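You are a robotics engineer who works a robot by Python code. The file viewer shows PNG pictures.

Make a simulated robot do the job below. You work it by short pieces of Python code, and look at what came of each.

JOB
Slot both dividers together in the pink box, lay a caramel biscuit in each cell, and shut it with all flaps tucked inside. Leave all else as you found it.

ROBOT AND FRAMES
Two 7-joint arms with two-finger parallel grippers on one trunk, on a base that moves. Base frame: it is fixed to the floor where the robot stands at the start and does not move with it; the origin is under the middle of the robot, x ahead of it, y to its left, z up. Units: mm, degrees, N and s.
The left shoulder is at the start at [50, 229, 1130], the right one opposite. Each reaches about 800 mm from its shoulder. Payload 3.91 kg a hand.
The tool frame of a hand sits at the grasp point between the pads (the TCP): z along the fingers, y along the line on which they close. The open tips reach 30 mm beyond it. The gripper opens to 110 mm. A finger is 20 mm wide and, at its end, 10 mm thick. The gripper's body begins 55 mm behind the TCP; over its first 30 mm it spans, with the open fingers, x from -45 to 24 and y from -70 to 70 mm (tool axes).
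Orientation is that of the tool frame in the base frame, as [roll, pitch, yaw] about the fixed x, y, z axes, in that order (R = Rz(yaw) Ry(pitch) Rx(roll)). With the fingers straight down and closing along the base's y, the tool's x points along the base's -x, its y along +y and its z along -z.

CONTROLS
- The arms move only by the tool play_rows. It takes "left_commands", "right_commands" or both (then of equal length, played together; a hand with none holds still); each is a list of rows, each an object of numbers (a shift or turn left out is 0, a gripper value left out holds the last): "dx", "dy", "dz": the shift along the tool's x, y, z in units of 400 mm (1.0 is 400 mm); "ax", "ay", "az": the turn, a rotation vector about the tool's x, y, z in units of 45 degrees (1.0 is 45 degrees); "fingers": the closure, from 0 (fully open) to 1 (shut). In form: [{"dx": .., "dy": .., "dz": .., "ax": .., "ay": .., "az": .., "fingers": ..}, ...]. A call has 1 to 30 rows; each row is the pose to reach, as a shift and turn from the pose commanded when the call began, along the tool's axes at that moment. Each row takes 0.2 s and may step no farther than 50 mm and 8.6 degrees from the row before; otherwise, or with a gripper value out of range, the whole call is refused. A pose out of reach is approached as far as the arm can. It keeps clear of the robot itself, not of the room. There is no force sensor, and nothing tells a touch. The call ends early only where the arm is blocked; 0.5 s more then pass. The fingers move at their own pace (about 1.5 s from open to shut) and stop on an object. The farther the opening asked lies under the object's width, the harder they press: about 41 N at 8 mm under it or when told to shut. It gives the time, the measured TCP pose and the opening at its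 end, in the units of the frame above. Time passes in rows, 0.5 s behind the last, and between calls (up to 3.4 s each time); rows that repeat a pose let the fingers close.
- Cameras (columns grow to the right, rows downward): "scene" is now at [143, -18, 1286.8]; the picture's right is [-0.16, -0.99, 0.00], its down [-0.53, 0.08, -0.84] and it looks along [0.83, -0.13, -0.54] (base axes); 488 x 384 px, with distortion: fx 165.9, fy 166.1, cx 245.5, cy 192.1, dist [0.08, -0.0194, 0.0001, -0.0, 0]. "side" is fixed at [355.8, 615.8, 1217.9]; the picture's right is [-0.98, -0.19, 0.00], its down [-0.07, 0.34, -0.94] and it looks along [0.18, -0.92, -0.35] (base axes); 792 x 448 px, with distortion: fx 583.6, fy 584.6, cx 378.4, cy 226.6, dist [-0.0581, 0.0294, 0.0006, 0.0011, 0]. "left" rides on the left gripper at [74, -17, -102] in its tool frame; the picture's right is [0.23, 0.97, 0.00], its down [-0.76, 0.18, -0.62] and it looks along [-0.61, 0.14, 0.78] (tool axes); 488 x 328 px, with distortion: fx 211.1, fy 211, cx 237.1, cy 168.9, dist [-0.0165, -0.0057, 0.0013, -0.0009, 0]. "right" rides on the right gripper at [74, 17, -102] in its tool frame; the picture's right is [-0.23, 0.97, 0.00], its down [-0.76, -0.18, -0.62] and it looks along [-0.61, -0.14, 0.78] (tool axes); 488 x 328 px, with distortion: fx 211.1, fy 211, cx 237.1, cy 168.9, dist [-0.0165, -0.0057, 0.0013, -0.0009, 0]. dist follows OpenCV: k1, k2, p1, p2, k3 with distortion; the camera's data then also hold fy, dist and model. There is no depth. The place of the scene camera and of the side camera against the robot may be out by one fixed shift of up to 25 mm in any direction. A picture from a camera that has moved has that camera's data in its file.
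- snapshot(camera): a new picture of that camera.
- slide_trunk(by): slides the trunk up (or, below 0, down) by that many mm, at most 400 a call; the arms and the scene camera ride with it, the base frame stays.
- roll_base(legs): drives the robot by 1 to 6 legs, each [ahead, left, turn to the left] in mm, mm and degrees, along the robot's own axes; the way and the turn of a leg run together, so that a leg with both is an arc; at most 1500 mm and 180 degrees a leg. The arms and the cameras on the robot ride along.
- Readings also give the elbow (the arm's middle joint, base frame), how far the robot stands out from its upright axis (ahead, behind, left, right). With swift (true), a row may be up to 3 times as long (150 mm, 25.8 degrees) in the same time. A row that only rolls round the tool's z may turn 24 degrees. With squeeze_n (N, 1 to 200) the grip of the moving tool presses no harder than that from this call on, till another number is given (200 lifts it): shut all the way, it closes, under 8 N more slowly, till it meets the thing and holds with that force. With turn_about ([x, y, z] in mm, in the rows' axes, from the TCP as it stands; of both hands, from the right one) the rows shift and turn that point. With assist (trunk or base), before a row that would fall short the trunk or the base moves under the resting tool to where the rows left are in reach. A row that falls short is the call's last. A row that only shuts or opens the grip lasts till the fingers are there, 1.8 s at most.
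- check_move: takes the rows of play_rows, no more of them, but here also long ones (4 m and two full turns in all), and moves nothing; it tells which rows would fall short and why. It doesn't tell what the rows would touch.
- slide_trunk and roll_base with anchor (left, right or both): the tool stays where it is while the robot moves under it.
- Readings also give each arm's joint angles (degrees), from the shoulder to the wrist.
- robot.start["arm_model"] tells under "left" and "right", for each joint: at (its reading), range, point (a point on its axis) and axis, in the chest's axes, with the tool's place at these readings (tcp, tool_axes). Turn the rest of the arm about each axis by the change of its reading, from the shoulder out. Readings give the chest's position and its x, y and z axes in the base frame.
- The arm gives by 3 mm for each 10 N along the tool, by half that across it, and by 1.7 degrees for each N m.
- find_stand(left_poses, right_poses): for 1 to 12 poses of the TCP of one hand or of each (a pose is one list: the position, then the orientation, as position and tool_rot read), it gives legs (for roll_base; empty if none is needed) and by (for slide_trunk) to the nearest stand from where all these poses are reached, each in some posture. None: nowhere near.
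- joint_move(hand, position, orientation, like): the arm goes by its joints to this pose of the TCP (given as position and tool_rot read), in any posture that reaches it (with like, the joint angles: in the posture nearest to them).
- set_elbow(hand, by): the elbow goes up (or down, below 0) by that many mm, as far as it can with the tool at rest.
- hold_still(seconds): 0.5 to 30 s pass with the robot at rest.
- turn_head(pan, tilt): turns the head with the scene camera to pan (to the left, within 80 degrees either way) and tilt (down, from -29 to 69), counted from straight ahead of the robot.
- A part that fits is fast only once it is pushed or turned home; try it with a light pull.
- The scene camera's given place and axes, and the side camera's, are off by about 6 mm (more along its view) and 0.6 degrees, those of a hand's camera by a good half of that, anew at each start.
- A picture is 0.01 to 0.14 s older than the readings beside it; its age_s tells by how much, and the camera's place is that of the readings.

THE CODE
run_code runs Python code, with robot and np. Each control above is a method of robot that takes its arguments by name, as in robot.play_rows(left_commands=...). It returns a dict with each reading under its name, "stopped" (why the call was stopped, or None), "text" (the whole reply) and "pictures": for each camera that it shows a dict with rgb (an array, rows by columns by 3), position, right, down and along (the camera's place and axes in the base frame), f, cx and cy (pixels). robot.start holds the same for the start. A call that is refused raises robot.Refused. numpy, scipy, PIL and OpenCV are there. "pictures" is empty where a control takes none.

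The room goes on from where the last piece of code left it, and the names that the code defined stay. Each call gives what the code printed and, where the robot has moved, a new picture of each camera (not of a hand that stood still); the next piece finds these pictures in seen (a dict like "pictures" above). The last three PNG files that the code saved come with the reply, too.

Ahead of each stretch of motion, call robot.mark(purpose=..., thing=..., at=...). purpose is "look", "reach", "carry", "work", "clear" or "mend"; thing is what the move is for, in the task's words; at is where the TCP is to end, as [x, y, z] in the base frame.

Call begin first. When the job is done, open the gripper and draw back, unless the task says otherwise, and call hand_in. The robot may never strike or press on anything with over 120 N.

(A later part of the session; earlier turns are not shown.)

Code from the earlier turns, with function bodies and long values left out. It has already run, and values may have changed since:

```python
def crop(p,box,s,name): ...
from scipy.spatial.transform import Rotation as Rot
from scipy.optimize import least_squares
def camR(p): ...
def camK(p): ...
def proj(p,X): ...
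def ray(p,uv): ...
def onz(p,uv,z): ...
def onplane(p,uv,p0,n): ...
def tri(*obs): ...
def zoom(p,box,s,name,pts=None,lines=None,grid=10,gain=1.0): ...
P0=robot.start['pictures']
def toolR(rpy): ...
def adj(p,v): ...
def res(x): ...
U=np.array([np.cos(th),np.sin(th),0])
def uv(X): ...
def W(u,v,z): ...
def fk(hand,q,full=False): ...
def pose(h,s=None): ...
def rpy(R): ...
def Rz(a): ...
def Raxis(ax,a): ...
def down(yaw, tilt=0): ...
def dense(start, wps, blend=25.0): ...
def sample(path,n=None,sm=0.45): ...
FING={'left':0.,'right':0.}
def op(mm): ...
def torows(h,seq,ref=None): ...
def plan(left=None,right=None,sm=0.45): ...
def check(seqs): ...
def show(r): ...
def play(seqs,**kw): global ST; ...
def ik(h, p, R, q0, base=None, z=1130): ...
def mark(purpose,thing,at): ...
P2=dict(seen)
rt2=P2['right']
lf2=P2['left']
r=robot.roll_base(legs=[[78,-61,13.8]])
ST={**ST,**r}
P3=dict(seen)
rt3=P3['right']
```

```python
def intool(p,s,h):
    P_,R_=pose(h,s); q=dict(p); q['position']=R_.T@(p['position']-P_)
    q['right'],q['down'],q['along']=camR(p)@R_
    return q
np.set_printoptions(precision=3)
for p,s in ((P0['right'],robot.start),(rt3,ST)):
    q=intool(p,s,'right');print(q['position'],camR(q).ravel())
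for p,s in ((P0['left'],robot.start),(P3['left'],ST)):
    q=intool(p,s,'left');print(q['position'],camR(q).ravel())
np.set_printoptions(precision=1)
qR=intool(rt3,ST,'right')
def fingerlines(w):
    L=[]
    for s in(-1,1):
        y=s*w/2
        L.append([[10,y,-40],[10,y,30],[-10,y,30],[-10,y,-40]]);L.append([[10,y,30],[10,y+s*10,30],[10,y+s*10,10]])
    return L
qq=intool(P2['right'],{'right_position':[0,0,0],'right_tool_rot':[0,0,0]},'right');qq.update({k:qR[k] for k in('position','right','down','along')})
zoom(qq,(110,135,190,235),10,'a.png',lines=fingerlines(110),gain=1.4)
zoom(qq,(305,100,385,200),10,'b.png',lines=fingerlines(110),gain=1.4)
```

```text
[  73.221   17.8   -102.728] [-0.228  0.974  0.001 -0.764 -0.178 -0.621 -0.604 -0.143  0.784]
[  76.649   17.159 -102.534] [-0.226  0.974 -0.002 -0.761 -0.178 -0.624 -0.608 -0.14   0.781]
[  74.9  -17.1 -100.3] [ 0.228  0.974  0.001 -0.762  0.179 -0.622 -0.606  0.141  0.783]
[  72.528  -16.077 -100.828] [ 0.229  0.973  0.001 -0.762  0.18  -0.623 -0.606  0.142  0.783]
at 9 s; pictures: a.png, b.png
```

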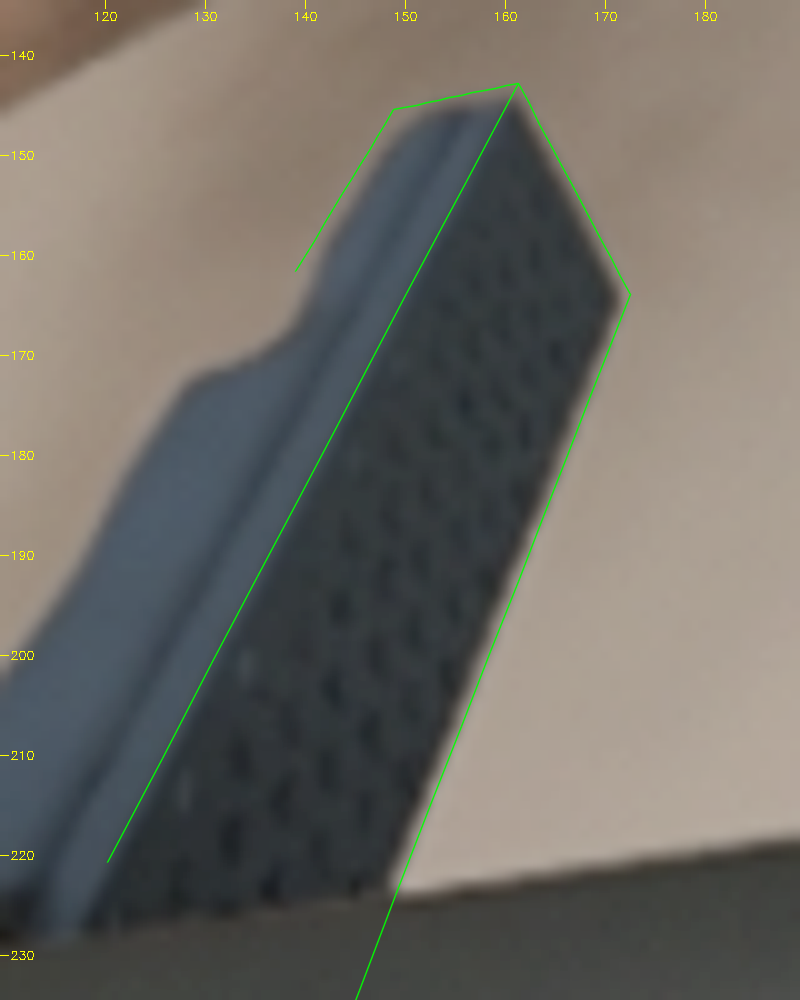

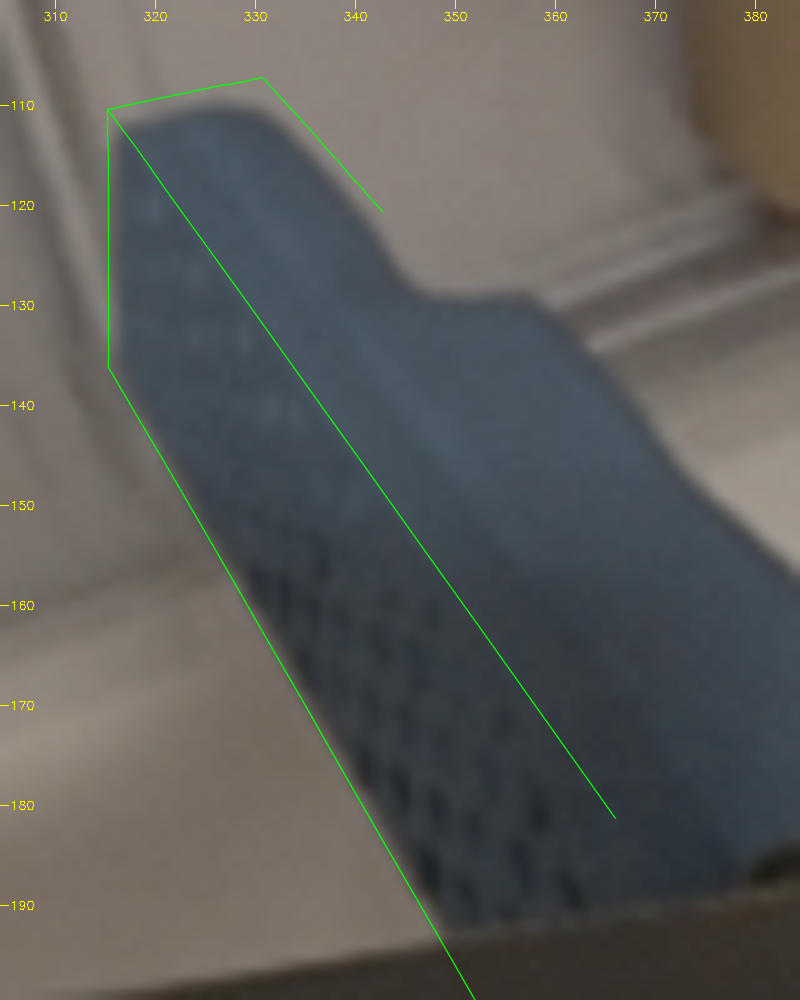

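```python
def nominal(h):
    s=1 if h=='right' else -1
    q={k:v for k,v in P0[h].items() if k!='rgb'}
    q['position']=np.array([74.,17.*s,-102.])
    q['right']=np.array([-0.2278*s,0.9737,0]);q['along']=np.array([-0.606,-0.1415*s,0.7828]);q['down']=np.cross(q['along'],q['right'])
    return q
NOM={h:nominal(h) for h in('left','right')}
fobs={'right':[((1,-1),(161,145)),((-1,-1),(171.5,164.7)),((1,1),(316.5,112)),((-1,1),(316.3,135.5))],
      'left':[((1,1),(318,144.5)),((-1,1),(307.3,164.3)),((1,-1),(162.5,111))]}
def fres(h,v,wd=10,zt=30):
    c=adj(NOM[h],v)
    return np.concatenate([(proj(c,[a*wd,b*55.05,zt])[0]-u_) for (a,b),u_ in fobs[h]])
for h in NOM:
    print(h,fres(h,np.zeros(6)))
    s=least_squares(lambda x:np.r_[fres(h,x[:6],x[6],x[7])/0.4,x[:3]/2,x[3:6]/0.25,(x[6]-10)/0.5,(x[7]-30)/0.5],np.r_[np.zeros(6),10,30])
    print(np.round(s.x,2).tolist(),fres(h,s.x[:6],*s.x[6:]))
def handcam(h,P_,R_,rgb=None,v=None):
    c=adj(NOM[h],MOUNT[h] if v is None else v);q=dict(c)
    q['position']=P_+R_@c['position'];q['right'],q['down'],q['along']=camR(c)@R_.T
    q['rgb']=rgb;return q
MOUNT={h:np.zeros(6) for h in NOM}
for p in (rt2,rt3): print(uv(p['position']))
print(tri((rt2,(395,57.5)),(rt3,(235,153))),tri((rt2,(393,119)),(rt3,(243,192.5))),tri((rt2,(404,112)),(rt3,(258,187.5))),tri((rt2,(471,5)),(rt3,(307,125))))
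for z in(889,893): print(z,uv(onz(rt3,[(225.7,106),(235,153),(243,192.5)],z)),uv(onz(rt3,[(327.5,59),(326.2,109)],z)))
print(uv(onz(rt3,[(226,82.5),(206.5,85.5),(257,176.5),(245,177.5)],847)),uv(onz(rt3,[(225,88),(204.3,91.3),(258,187.5)],871)))
```

```text
left [-4.2 -3.9 -4.8 -2.1 -4.8 -3.7]
[0.55, -3.06, 1.36, 0.17, 0.04, -0.0, 9.38, 29.91] [ 0.1 -0.2 -0.2  0.1 -0.   0.1]
right [-0.8 -4.4  0.1 -2.5 -0.2 -4.7  0.1 -1.7]
[1.72, 0.19, 1.08, -0.13, 0.06, 0.13, 9.18, 29.93] [-0.  -0.   0.  -0.2 -0.2 -0.2  0.2  0.3]
[[ 425.5 -428.3 1122.1]]
[[ 587.4 -381.5 1122.4]]
(array([ 661.8, -392.1,  887.2]), [[-0.3, -0.5], [0.2, 0.4]]) (array([ 674.5, -465.3,  887.6]), [[0.2, 0.3], [-0.1, -0.3]]) (array([ 699.5, -470.5,  869.5]), [[0.6, 0.8], [-0.3, -0.7]]) (array([ 764.7, -368.5,  844.5]), [[0.9, 1.1], [-0.5, -1.0]])
889 [[ 554.  -471.   889. ]
 [ 549.4 -536.8  889. ]
 [ 544.4 -611.9  889. ]] [[ 666.8 -446.   889. ]
 [ 666.9 -500.4  889. ]]
893 [[ 554.6 -469.4  893. ]
 [ 550.  -534.1  893. ]
 [ 545.1 -608.   893. ]] [[ 665.4 -444.9  893. ]
 [ 665.5 -498.4  893. ]]
[[ 556.3 -457.3  847. ]
 [ 531.2 -455.3  847. ]
 [ 568.2 -620.9  847. ]
 [ 547.6 -618.5  847. ]] [[ 556.3 -456.5  871. ]
 [ 531.5 -454.7  871. ]
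 [ 567.5 -624.   871. ]]
at 9 s; pictures: none, as the robot has not moved
```

```python
MOUNT={'left':np.array([0.55,-3.06,1.36,0.17,0.04,0.]),'right':np.array([1.72,0.19,1.08,-0.13,0.06,0.13])}
def frompic(h,p):
    R_=camR(p).T@camR(NOM[h]); return p['position']-R_@NOM[h]['position'],R_
def avgpose(L,w):
    w=np.array(w,float)/sum(w)
    return sum(a*x[0] for a,x in zip(w,L)),Rot.from_matrix(np.array([x[1] for x in L])).mean(weights=w).as_matrix()
CMD={h:avgpose([pose(h),frompic(h,P3[h])],[1,1]) for h in NOM}
for h in CMD: print(h,uv(CMD[h][0]),np.round(rpy(CMD[h][1]),2).tolist())
LOG=[];PICS={}
def plan(left=None,right=None,sm=0.45):
    paths={h:dense((*CMD[h],FING[h]),w) for h,w in (('left',left),('right',right)) if w}
    n=max(int(np.ceil((p[0][-1]+sm)/0.2)) for p in paths.values())
    return {h:sample(p,n,sm) for h,p in paths.items()}
def check(seqs):
    return robot.check_move(**{h+'_commands':torows(h,s,CMD[h]) for h,s in seqs.items()})['text']
def play(seqs,quiet=False,**kw):
    global ST
    r=robot.play_rows(**{h+'_commands':torows(h,s,CMD[h]) for h,s in seqs.items()},**kw)
    ST={**ST,**r}
    print('t',r['time_s'],'stopped',r['stopped'],'rows',len(list(seqs.values())[0]))
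    for h,s in seqs.items():
        FING[h]=s[-1][2];CMD[h]=(s[-1][0].copy(),s[-1][1].copy())
        P_,R_=pose(h);e=uv(P_-CMD[h][0])[0];a=uv(np.degrees(Rot.from_matrix(R_@CMD[h][1].T).as_rotvec()))[0]
        LOG.append((h,e,a))
        print(' ',h,'cmd',uv(CMD[h][0])[0],'err',e,np.round(a,2).tolist(),'open',r[h+'_opening'],'q',r[h+'_joint angles'],'elbow',uv(np.array(r[h+'_elbow']))[0],'out',r['stands out'])
    if r['stopped']: print(r['text'])
    return r
def grab(h,name=None,p=None):
    p=p or seen[h]
    L=[CMD[h],pose(h),frompic(h,p)]
    P_=avgpose(L,[3,1,1])[0];R_=avgpose(L,[1,1,1])[1]
    c=handcam(h,P_,R_,p['rgb']);c['tcp']=(P_,R_)
    if name: PICS[name]=c
    return c
c3=grab('right','r3',P3['right']);l3=grab('left','l3',P3['left'])
c2=handcam('right',*avgpose([(np.array([498,-390,1020.]),down(90)),(W(389.7,-497.3,1019.8),toolR([179.9,0.2,89.7])),frompic('right',rt2)],[1,1,1]),rt2['rgb']);PICS['r2']=c2
for a,b in [((395,57.5),(235,153)),((393,119),(243,192.5)),((404,112),(258,187.5)),((471,5),(307,125))]:
    X,e=tri((c2,a),(c3,b));print(uv(X),e)
print(uv(onz(c3,[(225.7,106),(235,153),(243,192.5)],888)),uv(onz(c3,[(327.5,59),(326.2,109)],888)))
print(uv(onz(c3,[(226,82.5),(206.5,85.5),(257,176.5),(245,177.5)],846)),uv(onz(c3,[(225,88),(204.3,91.3),(258,187.5)],870)))
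```

```text
left [[ 444.2  219.9 1084.7]] [179.93, 0.02, -166.07]
right [[ 570.6 -457.2 1020.4]] [179.96, 0.18, 103.94]
[[ 549.4 -537.6  886.2]] [[-0.6, -0.8], [0.3, 0.7]]
[[ 544.  -611.6  886.3]] [[-0.0, -0.0], [0.0, 0.0]]
[[ 567.1 -622.6  868.3]] [[0.4, 0.5], [-0.2, -0.4]]
[[ 654.7 -539.2  844.1]] [[0.6, 0.8], [-0.3, -0.7]]
[[ 554.3 -469.7  888. ]
 [ 549.5 -535.2  888. ]
 [ 544.3 -609.9  888. ]] [[ 666.9 -445.2  888. ]
 [ 666.8 -499.4  888. ]]
[[ 556.7 -456.   846. ]
 [ 531.7 -453.9  846. ]
 [ 568.1 -619.   846. ]
 [ 547.5 -616.5  846. ]] [[ 556.7 -455.2  870. ]
 [ 531.9 -453.3  870. ]
 [ 567.3 -622.   870. ]]
at 9 s; pictures: none, as the robot has not moved
```

```python
G1=W(551.0,-515,893.5);R1=down(99.7)
sq=plan(right=[(G1+[0,0,48],R1,op(36),130),(G1,R1,None,90)])
print(check(sq))
mark('reach','long divider',G1)
r=play(sq)
```

```text
every row is in reach
t 11.6 stopped None rows 10
  right cmd [ 551.  -515.   893.5] err [ 0.8  0.5 -0.9] [0.01, 0.1, -0.1] open 35.9 q [86.1, 67.7, -92.6, 83.2, -90.8, 83.7, -70.2] elbow [ 259.7 -574.5 1116.5] out [536.0, 295.0, 567.0, 565.0]
at 12 s; pictures: scene, right, side
```

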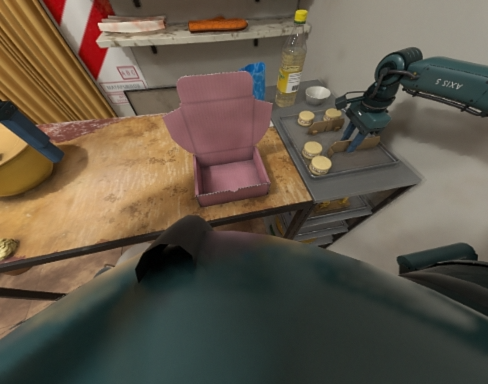

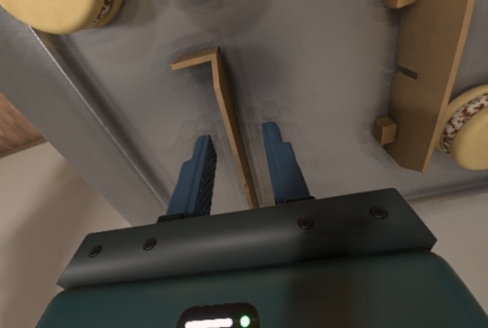

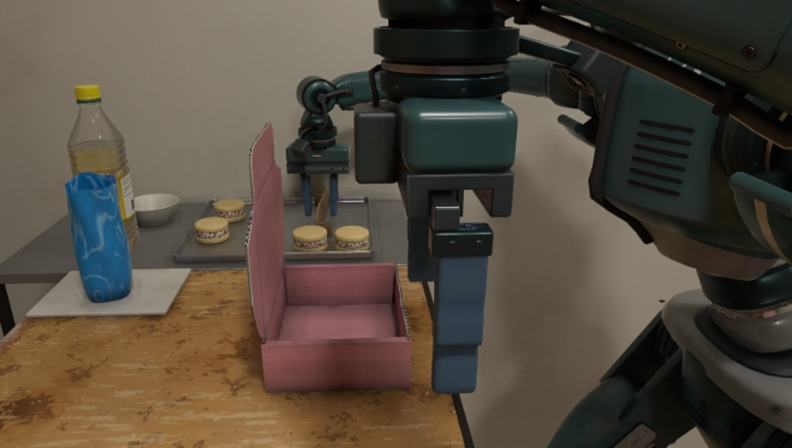

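```python
c4=grab('right','r4');PICS['side4']=seen['side']
zoom(c4,(160,35,320,220),6,'a.png',gain=1.3)
zoom(c4,(365,0,488,180),6,'b.png',gain=1.4)
```

```text
at 12 s; pictures: a.png, b.png
```

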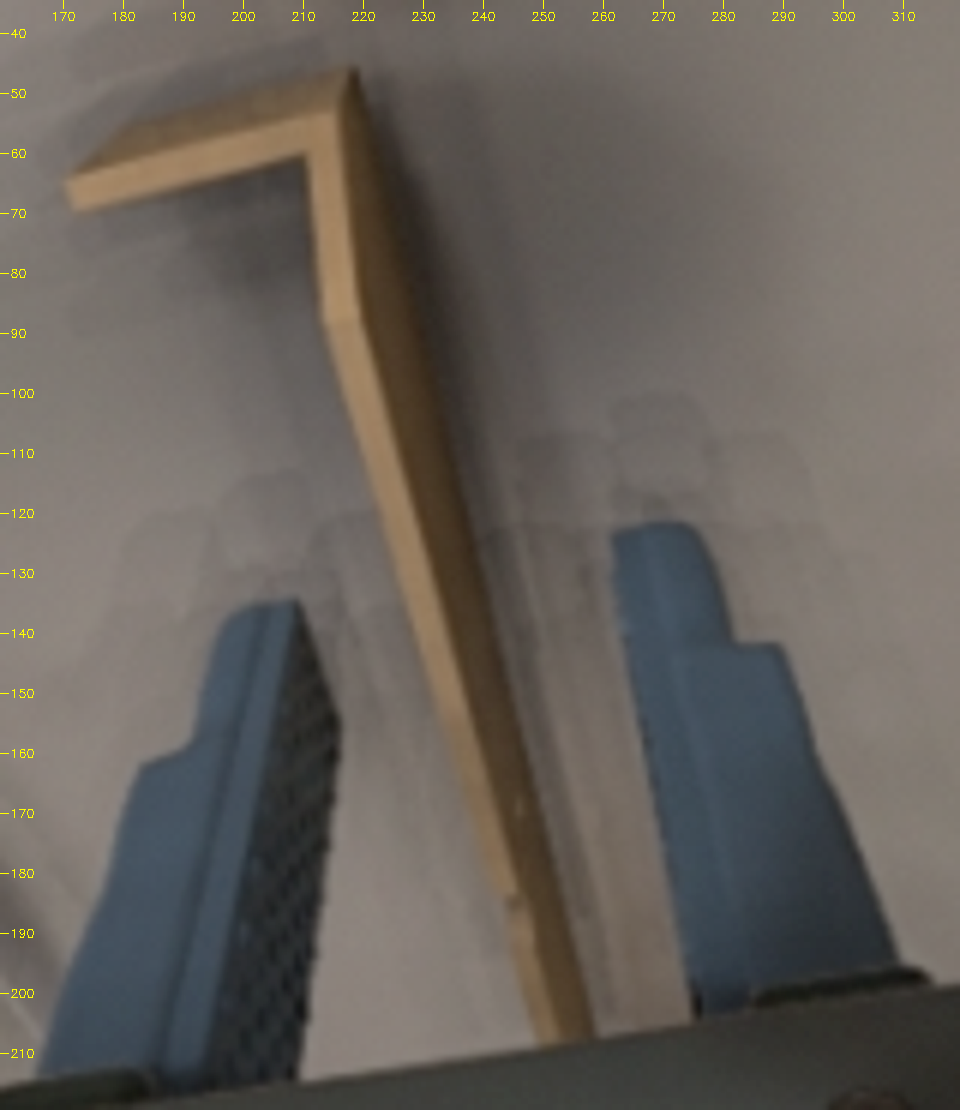

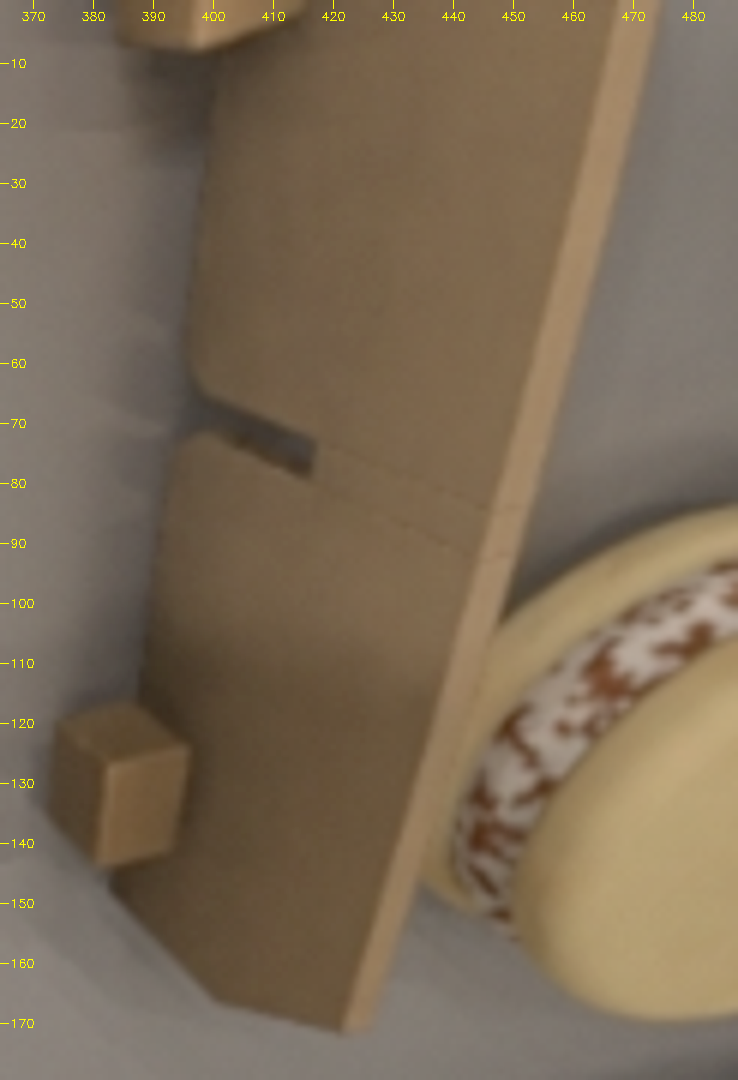

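```python
for n,o in dict(earTop=[(c4,(215.5,52.5)),(c3,(225.3,88))],earTip=[(c4,(170,64)),(c3,(204,91.2))],earBot=[(c4,(218.5,45.5)),(c3,(226,82.3))],cham=[(c4,(216.7,88)),(c3,(225.7,106))],
   slot=[(c4,(245,185)),(c3,(235,153)),(c2,(394.5,61))],blk2a=[(c4,(382,126.5)),(c3,(308.5,126.5)),(c2,(480.5,5.5))],blk2b=[(c4,(380.7,144)),(c3,(308.5,137)),(c2,(479.5,21.5))],blk1=[(c4,(397,8)),(c3,(307.5,73.8))],
   d2end=[(c4,(400.5,166)),(c3,(321,150))]).items():
    X,e=tri(*o);print(n,uv(X)[0],e)
# D2 top near edge as intersection of two planes
def linefrom(ca,pa,cb,pb):
    na=np.cross(*ray(ca,pa));nb=np.cross(*ray(cb,pb))
    return onplane(ca,pa,cb['position'],nb)
print('D2 top near',uv(linefrom(c4,[(466.5,0),(421.5,171.5)],c3,[(326.2,59),(324.7,109)])))
print('D2 top far',uv(linefrom(c4,[(474.5,0),(426,171)],c3,[(329.5,59),(328,109)])))
for u0 in (664.5,666):
    print(u0,'r4',uv(onplane(c4,[(417.3,73),(416.5,79.5),(396,61),(393.5,75),(421.5,171.5),(400.5,166),(382.5,146),(446,84.5),(444,92)],W(u0,0,0),U)))
    print('r3',uv(onplane(c3,[(326.2,59),(320.5,43),(314,40.5)],W(u0,0,0),U)))
q=intool(c4,{'right_position':c4['tcp'][0],'right_tool_rot':rpy(c4['tcp'][1])},'right')
print('in tool: top edge',onz(q,[(213.5,88),(220,88),(233,153),(238.5,153),(249,208)],893.5-886.5))
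print('finger',onplane(q,[(261.7,123),(275,122),(281.5,141.5),(289.5,141.8),(296,162),(309,196),(209,134),(198,137),(191,159),(183,162),(176,186),(165.5,214)],[9.5,0,0],[1,0,0]))
```

```text
earTop [ 556.2 -457.5  862.5] [[-0.2, 0.1], [0.1, -0.0]]
earTip [ 530.3 -454.8  864.6] [[0.2, -0.3], [-0.1, 0.1]]
earBot [ 556.5 -457.1  840.9] [[-0.4, 0.1], [0.2, -0.1]]
cham [ 555.1 -468.2  891.5] [[-0.5, 0.4], [0.2, -0.2]]
slot [ 549.1 -540.4  883.6] [[0.4, 0.7], [0.6, 1.3], [-1.6, -2.0]]
blk2a [ 654.1 -537.8  856. ] [[0.1, -1.3], [-0.0, 0.9], [-0.0, -0.2]]
blk2b [ 653.8 -553.5  857. ] [[-0.5, -0.3], [0.2, 0.4], [0.1, -0.3]]
blk1 [ 654.9 -465.6  856.5] [[-0.4, -0.7], [0.2, 0.3]]
d2end [ 670.  -577.5  860.8] [[0.3, -0.5], [-0.1, 0.3]]
D2 top near [[ 665.7 -464.7  887.2]
 [ 664.3 -558.5  888.7]]
D2 top far [[ 669.1 -465.5  887.3]
 [ 669.5 -562.   886. ]]
664.5 r4 [[ 664.5 -500.4  866.8]
 [ 664.5 -504.1  867.1]
 [ 664.5 -498.4  845.4]
 [ 664.5 -507.7  844.6]
 [ 664.5 -558.8  888.4]
 [ 664.5 -570.3  868.3]
 [ 664.5 -568.7  842.3]
 [ 664.5 -500.2  888.4]
 [ 664.5 -504.2  888.4]]
r3 [[ 664.5 -444.   891.4]
 [ 664.5 -432.1  873.5]
 [ 664.5 -432.7  850.6]]
666 r4 [[ 666.  -501.4  864.7]
 [ 666.  -505.2  865. ]
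 [ 666.  -499.3  842.9]
 [ 666.  -508.8  842.1]
 [ 666.  -560.7  886.7]
 [ 666.  -572.4  866.2]
 [ 666.  -570.9  839.8]
 [ 666.  -501.2  886.7]
 [ 666.  -505.2  886.7]]
r3 [[ 666.  -445.2  887. ]
 [ 666.  -433.1  868.6]
 [ 666.  -433.7  845.3]]
in tool: top edge [[ 45.6  -1.8   7. ]
 [ 44.8   1.3   7. ]
 [  5.2  -1.8   7. ]
 [  4.4   1.5   7. ]
 [-46.8  -2.2   7. ]]
finger [[  9.5  18.9  29.8]
 [  9.5  27.5  27.2]
 [  9.5  27.6   2.4]
 [  9.5  31.8   0.5]
 [  9.5  31.3 -18.3]
 [  9.5  31.4 -41.3]
 [  9.5 -18.4  30.2]
 [  9.5 -26.4  29.2]
 [  9.5 -26.9   2.9]
 [  9.5 -31.7   1.4]
 [  9.5 -31.1 -19.9]
 [  9.5 -31.8 -38.4]]
at 12 s; pictures: none, as the robot has not moved
```

```python
mark('reach','long divider',G1)
r=play({'right':[(CMD['right'][0],CMD['right'][1],1.0)]},squeeze_n=20)
H1=W(511,-90,968);Rb1=down(103.8)
sq=plan(right=[(G1+[0,0,45],R1,None,110),(W(520,-440,980),down(101),None,170),(W(505,-300,980),Rb1,None,200),(W(506,-130,975),Rb1,None,200),(H1,Rb1,None,120)])
print(check(sq))
if r['right_opening']<5:
    mark('carry','long divider',H1)
    r=play(sq)
```

```text
t 13.3 stopped None rows 1
  right cmd [ 551.  -515.   893.5] err [ 0.8  0.5 -1. ] [0.01, 0.1, -0.1] open 2.0 q [86.0, 67.7, -92.6, 83.2, -90.8, 83.7, -70.2] elbow [ 259.7 -574.5 1116.5] out [536.0, 295.0, 567.0, 565.0]
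every row is in reach
t 17.1 stopped None rows 17
  right cmd [511. -90. 968.] err [ 0.5  1.  -0.2] [0.3, 0.1, 0.0] open 2.1 q [94.2, 18.8, -89.5, 95.1, -85.6, 91.2, -13.5] elbow [ 419.9 -376.8 1147. ] out [495.0, 295.0, 567.0, 364.0]
at 17 s; pictures: scene, right, side
```

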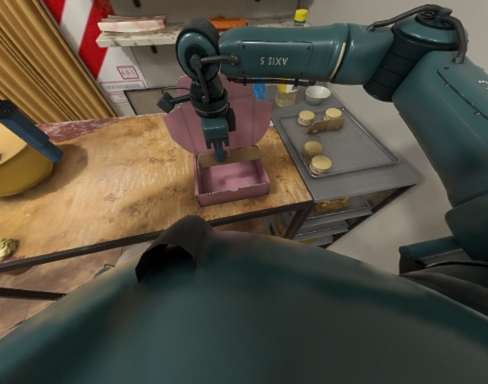

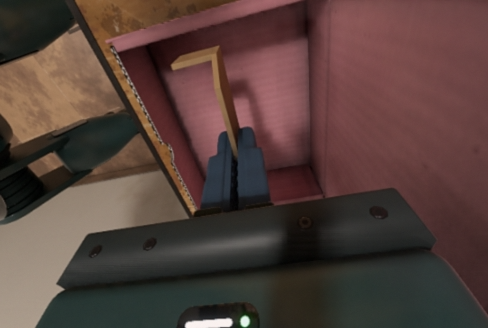

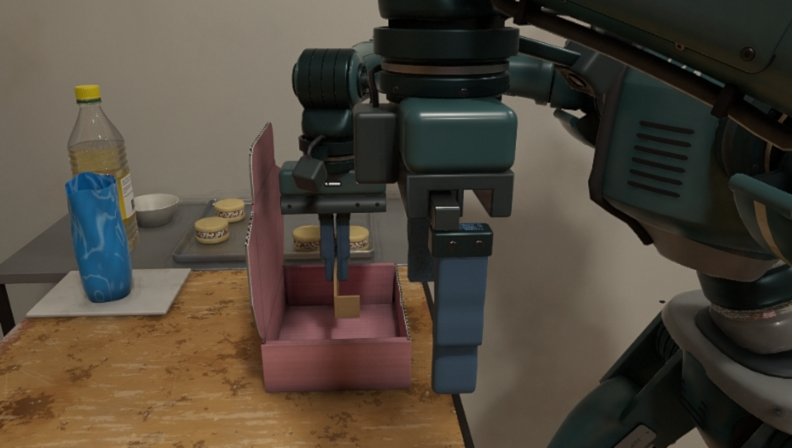

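```python
c5=grab('right','r5');PICS['side5']=seen['side'];PICS['scene5']=seen['scene']
zoom(c5,(95,0,225,130),9,'a.png',gain=1.5)
zoom(c5,(230,0,350,210),6,'b.png',gain=1.5)
zoom(c5,(140,110,260,230),9,'c.png',gain=1.5)
```

```text
at 17 s; pictures: a.png, b.png, c.png
```

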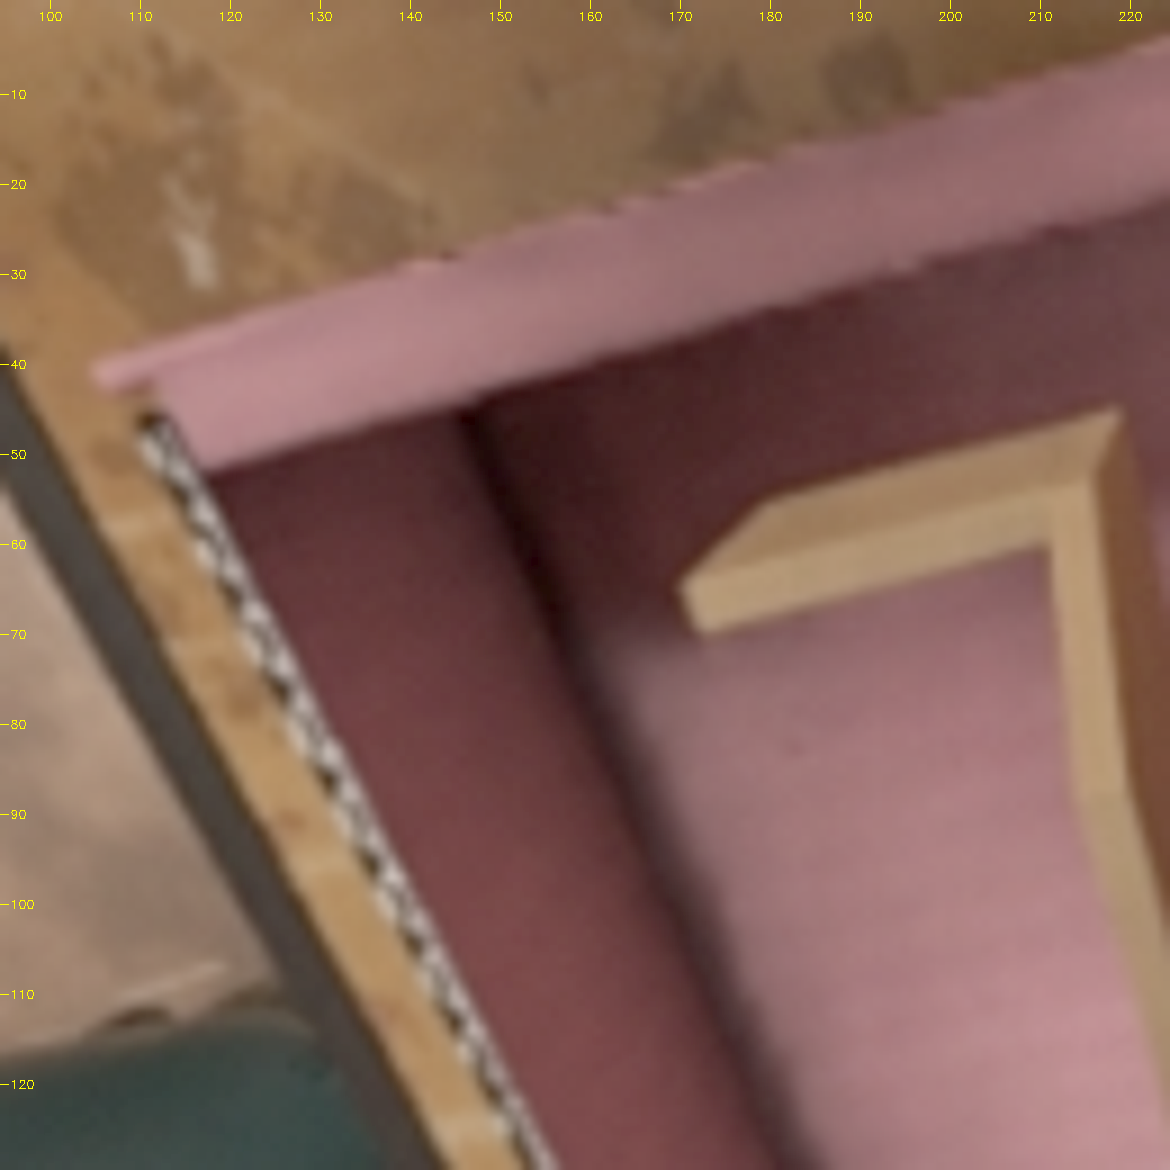

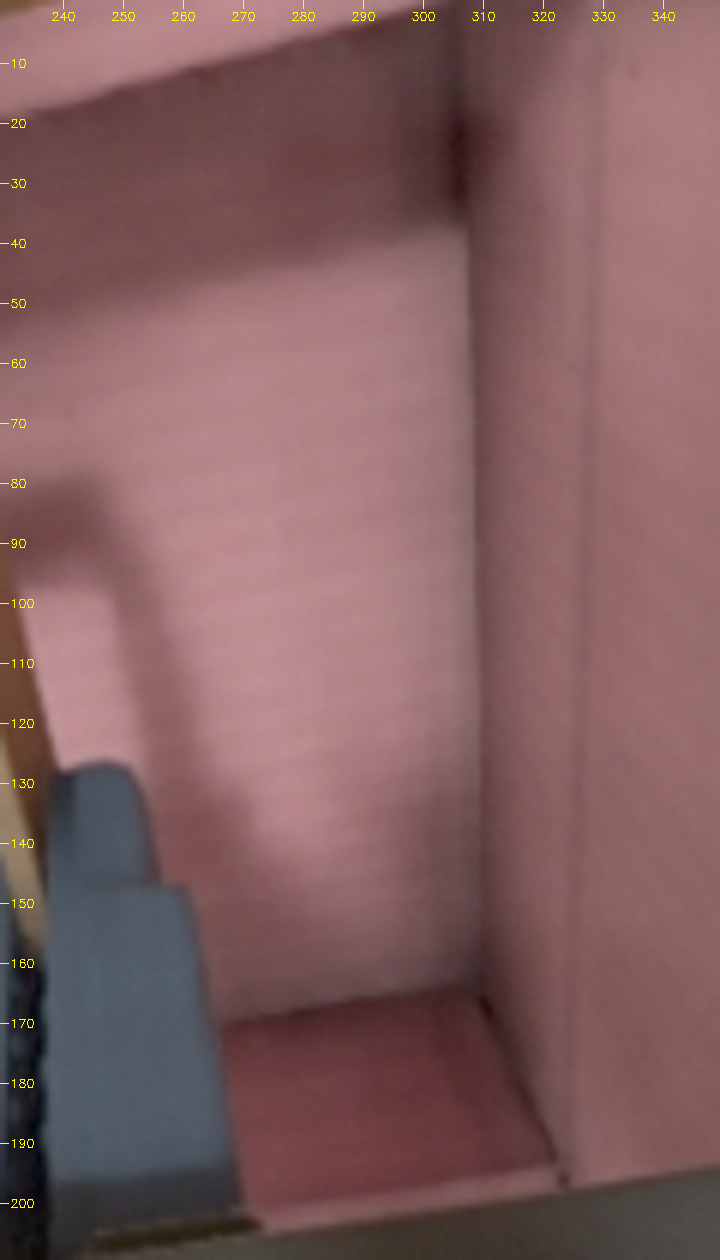

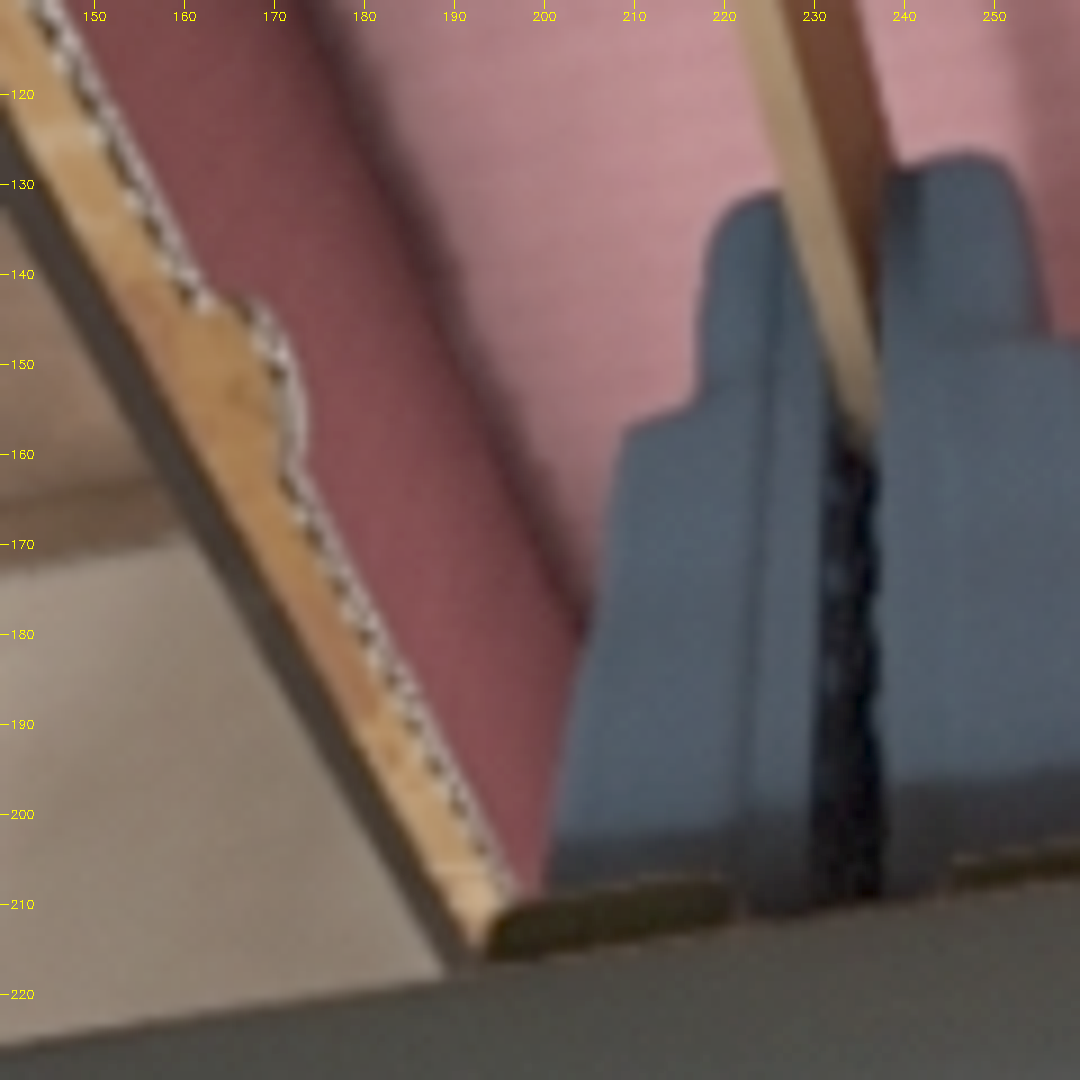

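```python
for z in (900,903):
    print('z',z)
    print(' left inner',uv(onz(c5,[(118.5,52),(170,37),(225,22),(260,12),(300,1)],z)).tolist().__repr__()[:0],uv(onz(c5,[(118.5,52),(170,37),(225,22),(260,12),(300,1)],z))[:,:2].round(1).tolist())
    print(' left outer',uv(onz(c5,[(104.5,39.5),(170,20),(225,3.5)],z))[:,:2].round(1).tolist())
    print(' front inner',uv(onz(c5,[(118,53),(137.5,92),(155,126),(180,176),(197,209)],z))[:,:2].round(1).tolist())
    print(' front outer',uv(onz(c5,[(109.5,47),(133.5,93),(152,129),(177,178),(193,208)],z))[:,:2].round(1).tolist())
    print(' notch',uv(onz(c5,[(161,143.5),(171.5,163)],z))[:,:2].round(1).tolist())
    print(' right inner',uv(onz(c5,[(270,200.7),(322,193.5)],z))[:,:2].round(1).tolist())
    print(' hinge',uv(onz(c5,[(329.3,20),(327.3,100),(324.5,190)],z))[:,:2].round(1).tolist())
for z in (843,846):
    print('z',z)
    print(' back floor',uv(onz(c5,[(307.3,30),(309,100),(310,160)],z))[:,:2].round(1).tolist())
    print(' right floor',uv(onz(c5,[(267,170),(308,163.5)],z))[:,:2].round(1).tolist())
    print(' front floor',uv(onz(c5,[(145,46),(167,97),(181,128),(203,177)],z))[:,:2].round(1).tolist())
print('ear',uv(onz(c5,[(218.7,45)],968-48)),uv(onz(c5,[(215.5,52.5),(170,64)],968-26)))
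zoom(PICS['side5'],(240,130,420,400),4.4,'a.png',gain=1.3)
```

```text
z 900
 left inner  [[440.0, -20.5], [479.7, -20.7], [518.8, -21.2], [542.3, -21.1], [568.0, -21.0]]
 left outer [[434.8, -11.1], [483.7, -11.6], [521.4, -11.6]]
 front inner [[439.3, -21.0], [438.9, -49.7], [438.7, -80.3], [437.6, -139.3], [437.2, -192.3]]
 front outer [[435.5, -16.1], [435.3, -49.6], [434.8, -82.4], [433.5, -141.1], [433.1, -189.5]]
 notch [[435.9, -98.1], [436.0, -121.4]]
 right inner [[524.3, -198.1], [583.0, -200.0]]
 hinge [[586.3, -35.5], [586.0, -91.0], [585.6, -195.0]]
z 903
 left inner  [[441.6, -20.4], [480.6, -20.6], [518.9, -21.1], [542.0, -21.0], [567.3, -20.9]]
 left outer [[436.5, -11.1], [484.5, -11.7], [521.5, -11.7]]
 front inner [[440.9, -20.8], [440.4, -49.1], [440.3, -79.1], [439.3, -137.0], [438.8, -189.2]]
 front outer [[437.2, -16.0], [437.0, -49.0], [436.4, -81.2], [435.2, -138.9], [434.8, -186.4]]
 notch [[437.6, -96.6], [437.7, -119.5]]
 right inner [[524.4, -194.8], [582.0, -196.7]]
 hinge [[585.3, -35.1], [585.0, -89.6], [584.6, -191.8]]
z 843
 back floor [[586.4, -46.1], [585.8, -112.4], [584.9, -195.0]]
 right floor [[527.1, -198.7], [582.2, -200.2]]
 front floor [[437.3, -24.1], [436.9, -74.0], [437.2, -112.2], [437.7, -190.6]]
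z 846
 back floor [[585.6, -45.7], [585.0, -111.1], [584.2, -192.6]]
 right floor [[527.1, -196.3], [581.5, -197.8]]
 front floor [[438.5, -24.0], [438.1, -73.2], [438.4, -110.9], [438.9, -188.3]]
ear [[513. -31. 920.]] [[512.7 -31.5 942. ]
 [486.5 -31.1 942. ]]
at 17 s; pictures: a.png
```

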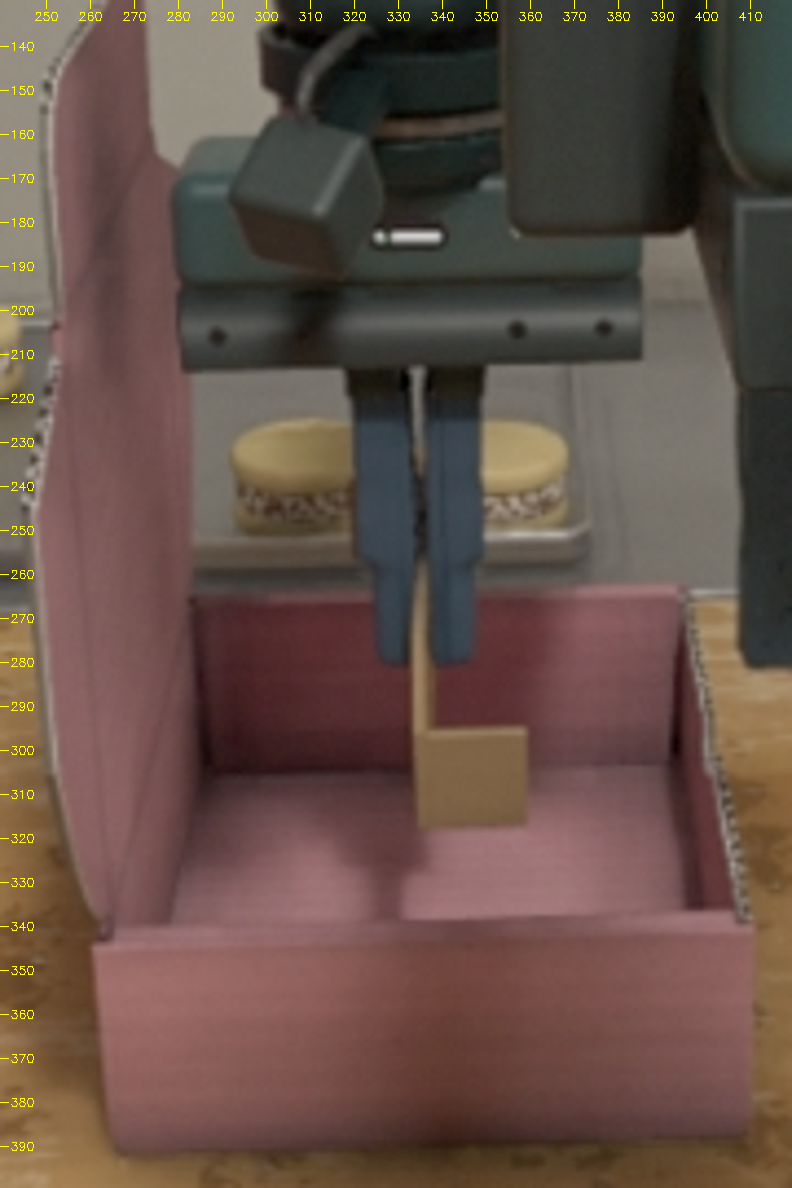

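```python
Rb1=down(103.4);T1=W(513.0,-85.2,893.2)
sq=plan(right=[(T1+[0,0,62],Rb1,None,40),(T1+[0,0,10],Rb1,None,70),(T1,Rb1,None,25)])
mark('carry','long divider',T1)
r=play(sq)
```

```text
t 19.4 stopped None rows 10
  right cmd [513.  -85.2 893.2] err [1.6 2.4 0.3] [0.3, 0.2, -0.1] open 2.1 q [88.5, 17.4, -95.6, 93.5, -91.6, 83.8, -13.1] elbow [ 425.7 -372.3 1116.8] out [498.0, 295.0, 567.0, 360.0]
at 19 s; pictures: scene, right, side
```

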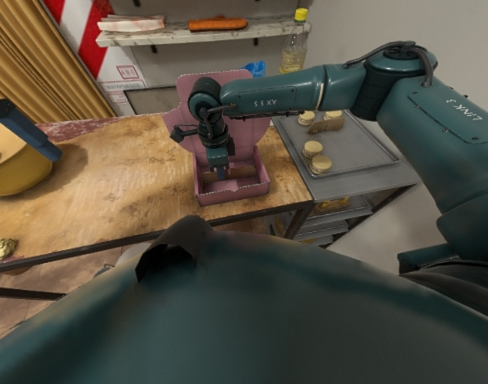

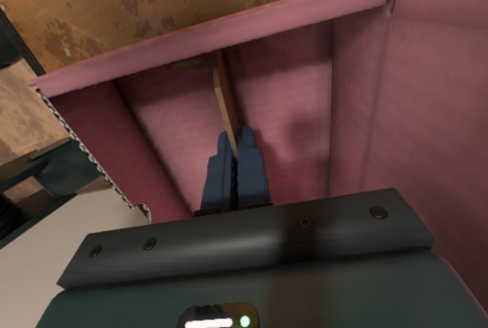

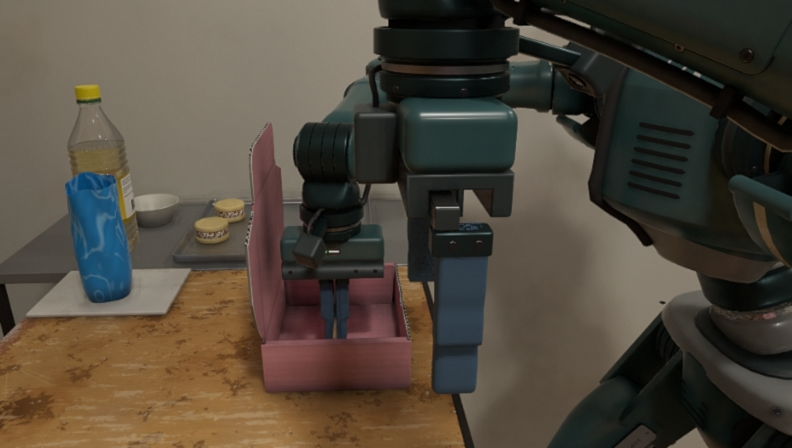

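```python
c6=grab('right','r6');PICS['side6']=seen['side']
print(uv(c6['tcp'][0]))
zoom(c6,(15,20,265,230),4.6,'a.png',gain=1.9)
zoom(c6,(200,0,420,210),5,'b.png',gain=1.7)
print(tri((c5,(104.5,39.5)),(c6,(26,82))))
```

```text
[[513.8 -84.2 893.6]]
(array([424.5,  92.5, 899. ]), [[0.4, 0.6], [-0.9, -0.9]])
at 19 s; pictures: a.png, b.png
```

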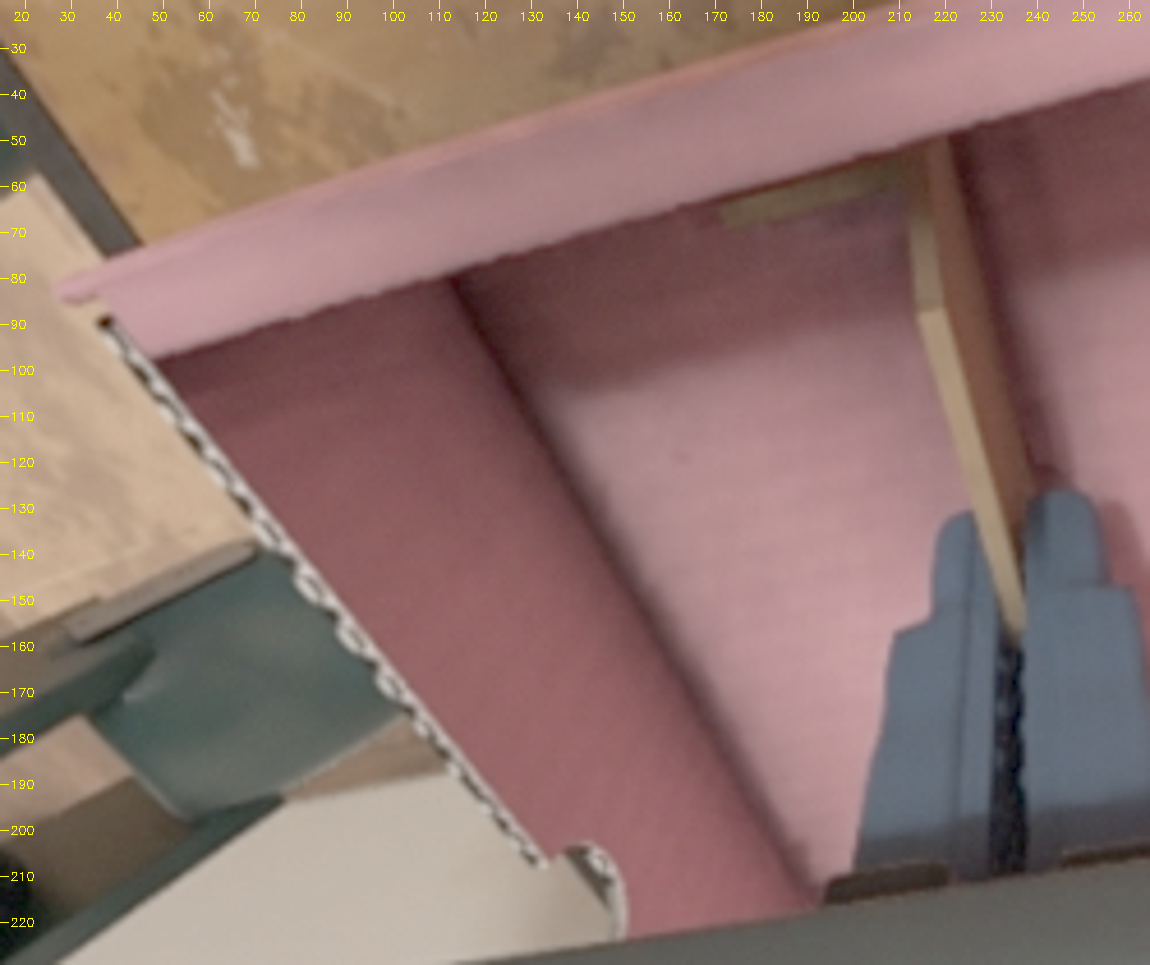

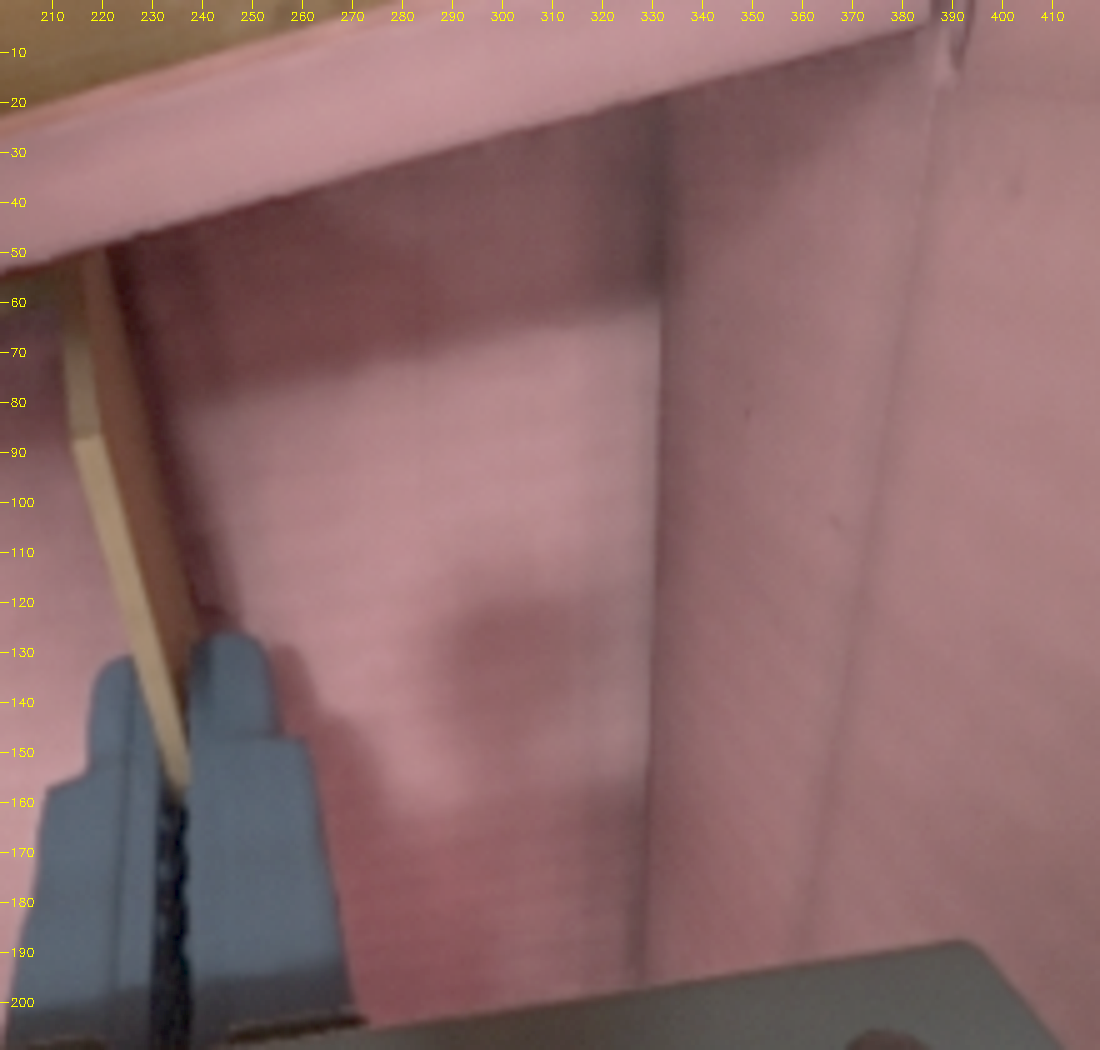

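```python
for z in (899,901):
    print('z',z)
    print(' left inner',uv(onz(c6,[(50,97.5),(113,79),(220,48.5),(330,19),(380,5.5)],z))[:,:2].round(1).tolist())
    print(' left outer',uv(onz(c6,[(46,73),(200,24),(270,3)],z))[:,:2].round(1).tolist())
    print(' front inner',uv(onz(c6,[(50,98),(98,161),(134,207)],z))[:,:2].round(1).tolist())
    print(' hinge',uv(onz(c6,[(386.5,20),(375.5,100),(361,185)],z))[:,:2].round(1).tolist())
for z in (843,845):
    print(' back floor',z,uv(onz(c6,[(332,62),(330,140),(328,195)],z))[:,:2].round(1).tolist())
    print(' front floor',z,uv(onz(c6,[(113,81),(155,150),(190,208)],z))[:,:2].round(1).tolist())
print('cham',uv(onz(c6,[(216.7,86.7),(234,150)],886.5)))
print('back floor line',uv(linefrom(c6,[(332,62),(328,195)],c5,[(307.3,30),(310,160)])))
print('front floor line',uv(linefrom(c6,[(113,81),(190,208)],c5,[(145,46),(203,177)])))
print('front top line',uv(linefrom(c6,[(50,98),(134,207)],c5,[(118,53),(197,209)])))
```

```text
z 899
 left inner [[439.8, -20.6], [473.2, -20.9], [521.7, -20.9], [564.6, -21.0], [582.5, -20.7]]
 left outer [[446.2, -11.1], [516.8, -11.2], [543.4, -11.1]]
 front inner [[439.6, -20.8], [438.9, -58.0], [438.4, -97.5]]
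 hinge [[585.6, -25.9], [585.8, -57.8], [585.3, -112.6]]
z 901
 left inner [[441.7, -20.4], [474.4, -20.6], [522.0, -20.7], [563.9, -20.7], [581.5, -20.4]]
 left outer [[448.0, -11.1], [517.1, -11.1], [543.1, -11.0]]
 front inner [[441.6, -20.6], [440.9, -56.9], [440.3, -95.6]]
 hinge [[584.5, -25.6], [584.7, -56.8], [584.2, -110.5]]
 back floor 843 [[585.4, -52.7], [585.4, -113.7], [585.2, -179.9]]
 front floor 843 [[438.2, -29.0], [439.9, -88.3], [441.5, -165.0]]
 back floor 845 [[584.7, -52.1], [584.7, -112.3], [584.5, -177.6]]
 front floor 845 [[439.4, -28.8], [441.1, -87.3], [442.7, -162.9]]
cham [[514.  -38.4 886.5]
 [513.1 -77.1 886.5]]
back floor line [[ 588.6  -55.3  833.9]
 [ 584.8 -178.8  844. ]]
front floor line [[ 435.6  -29.6  838.8]
 [ 429.5 -185.8  822.8]]
front top line [[437.7 -21.1 896.9]
 [437.1 -98.6 897.8]]
at 19 s; pictures: none, as the robot has not moved
```

```python
mark('clear','long divider',T1+[0,0,70])
r=play({'right':[(CMD['right'][0],CMD['right'][1],op(30))]})
G2=W(667.2,-520.5,896.5);R2=down(103.5,10)
sq=plan(right=[(T1+[0,0,62],Rb1,None,130),(W(508,-140,978),Rb1,None,200),(W(508,-335,978),down(103.5,4),None,220),(W(640,-495,970),R2,None,220),(G2+[0,0,45],R2,None,150),(G2,R2,None,80)])
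print(check(sq))
mark('reach','short divider',G2)
r=play(sq)
```

```text
t 20.2 stopped None rows 1
  right cmd [513.  -85.2 893.2] err [1.7 2.3 0.3] [0.3, 0.2, -0.1] open 30.5 q [88.5, 17.4, -95.6, 93.5, -91.6, 83.8, -13.1] elbow [ 425.7 -372.3 1116.8] out [498.0, 295.0, 567.0, 360.0]
every row is in reach
t 24.6 stopped None rows 20
  right cmd [ 667.2 -520.5  896.5] err [ 2.4  0.6 -1. ] [0.1, -0.0, -0.2] open 30.5 q [88.2, 41.0, -96.6, 44.5, -95.3, 84.5, -85.0] elbow [ 369.6 -483.3 1115. ] out [652.0, 295.0, 567.0, 487.0]
at 25 s; pictures: scene, right, side
```

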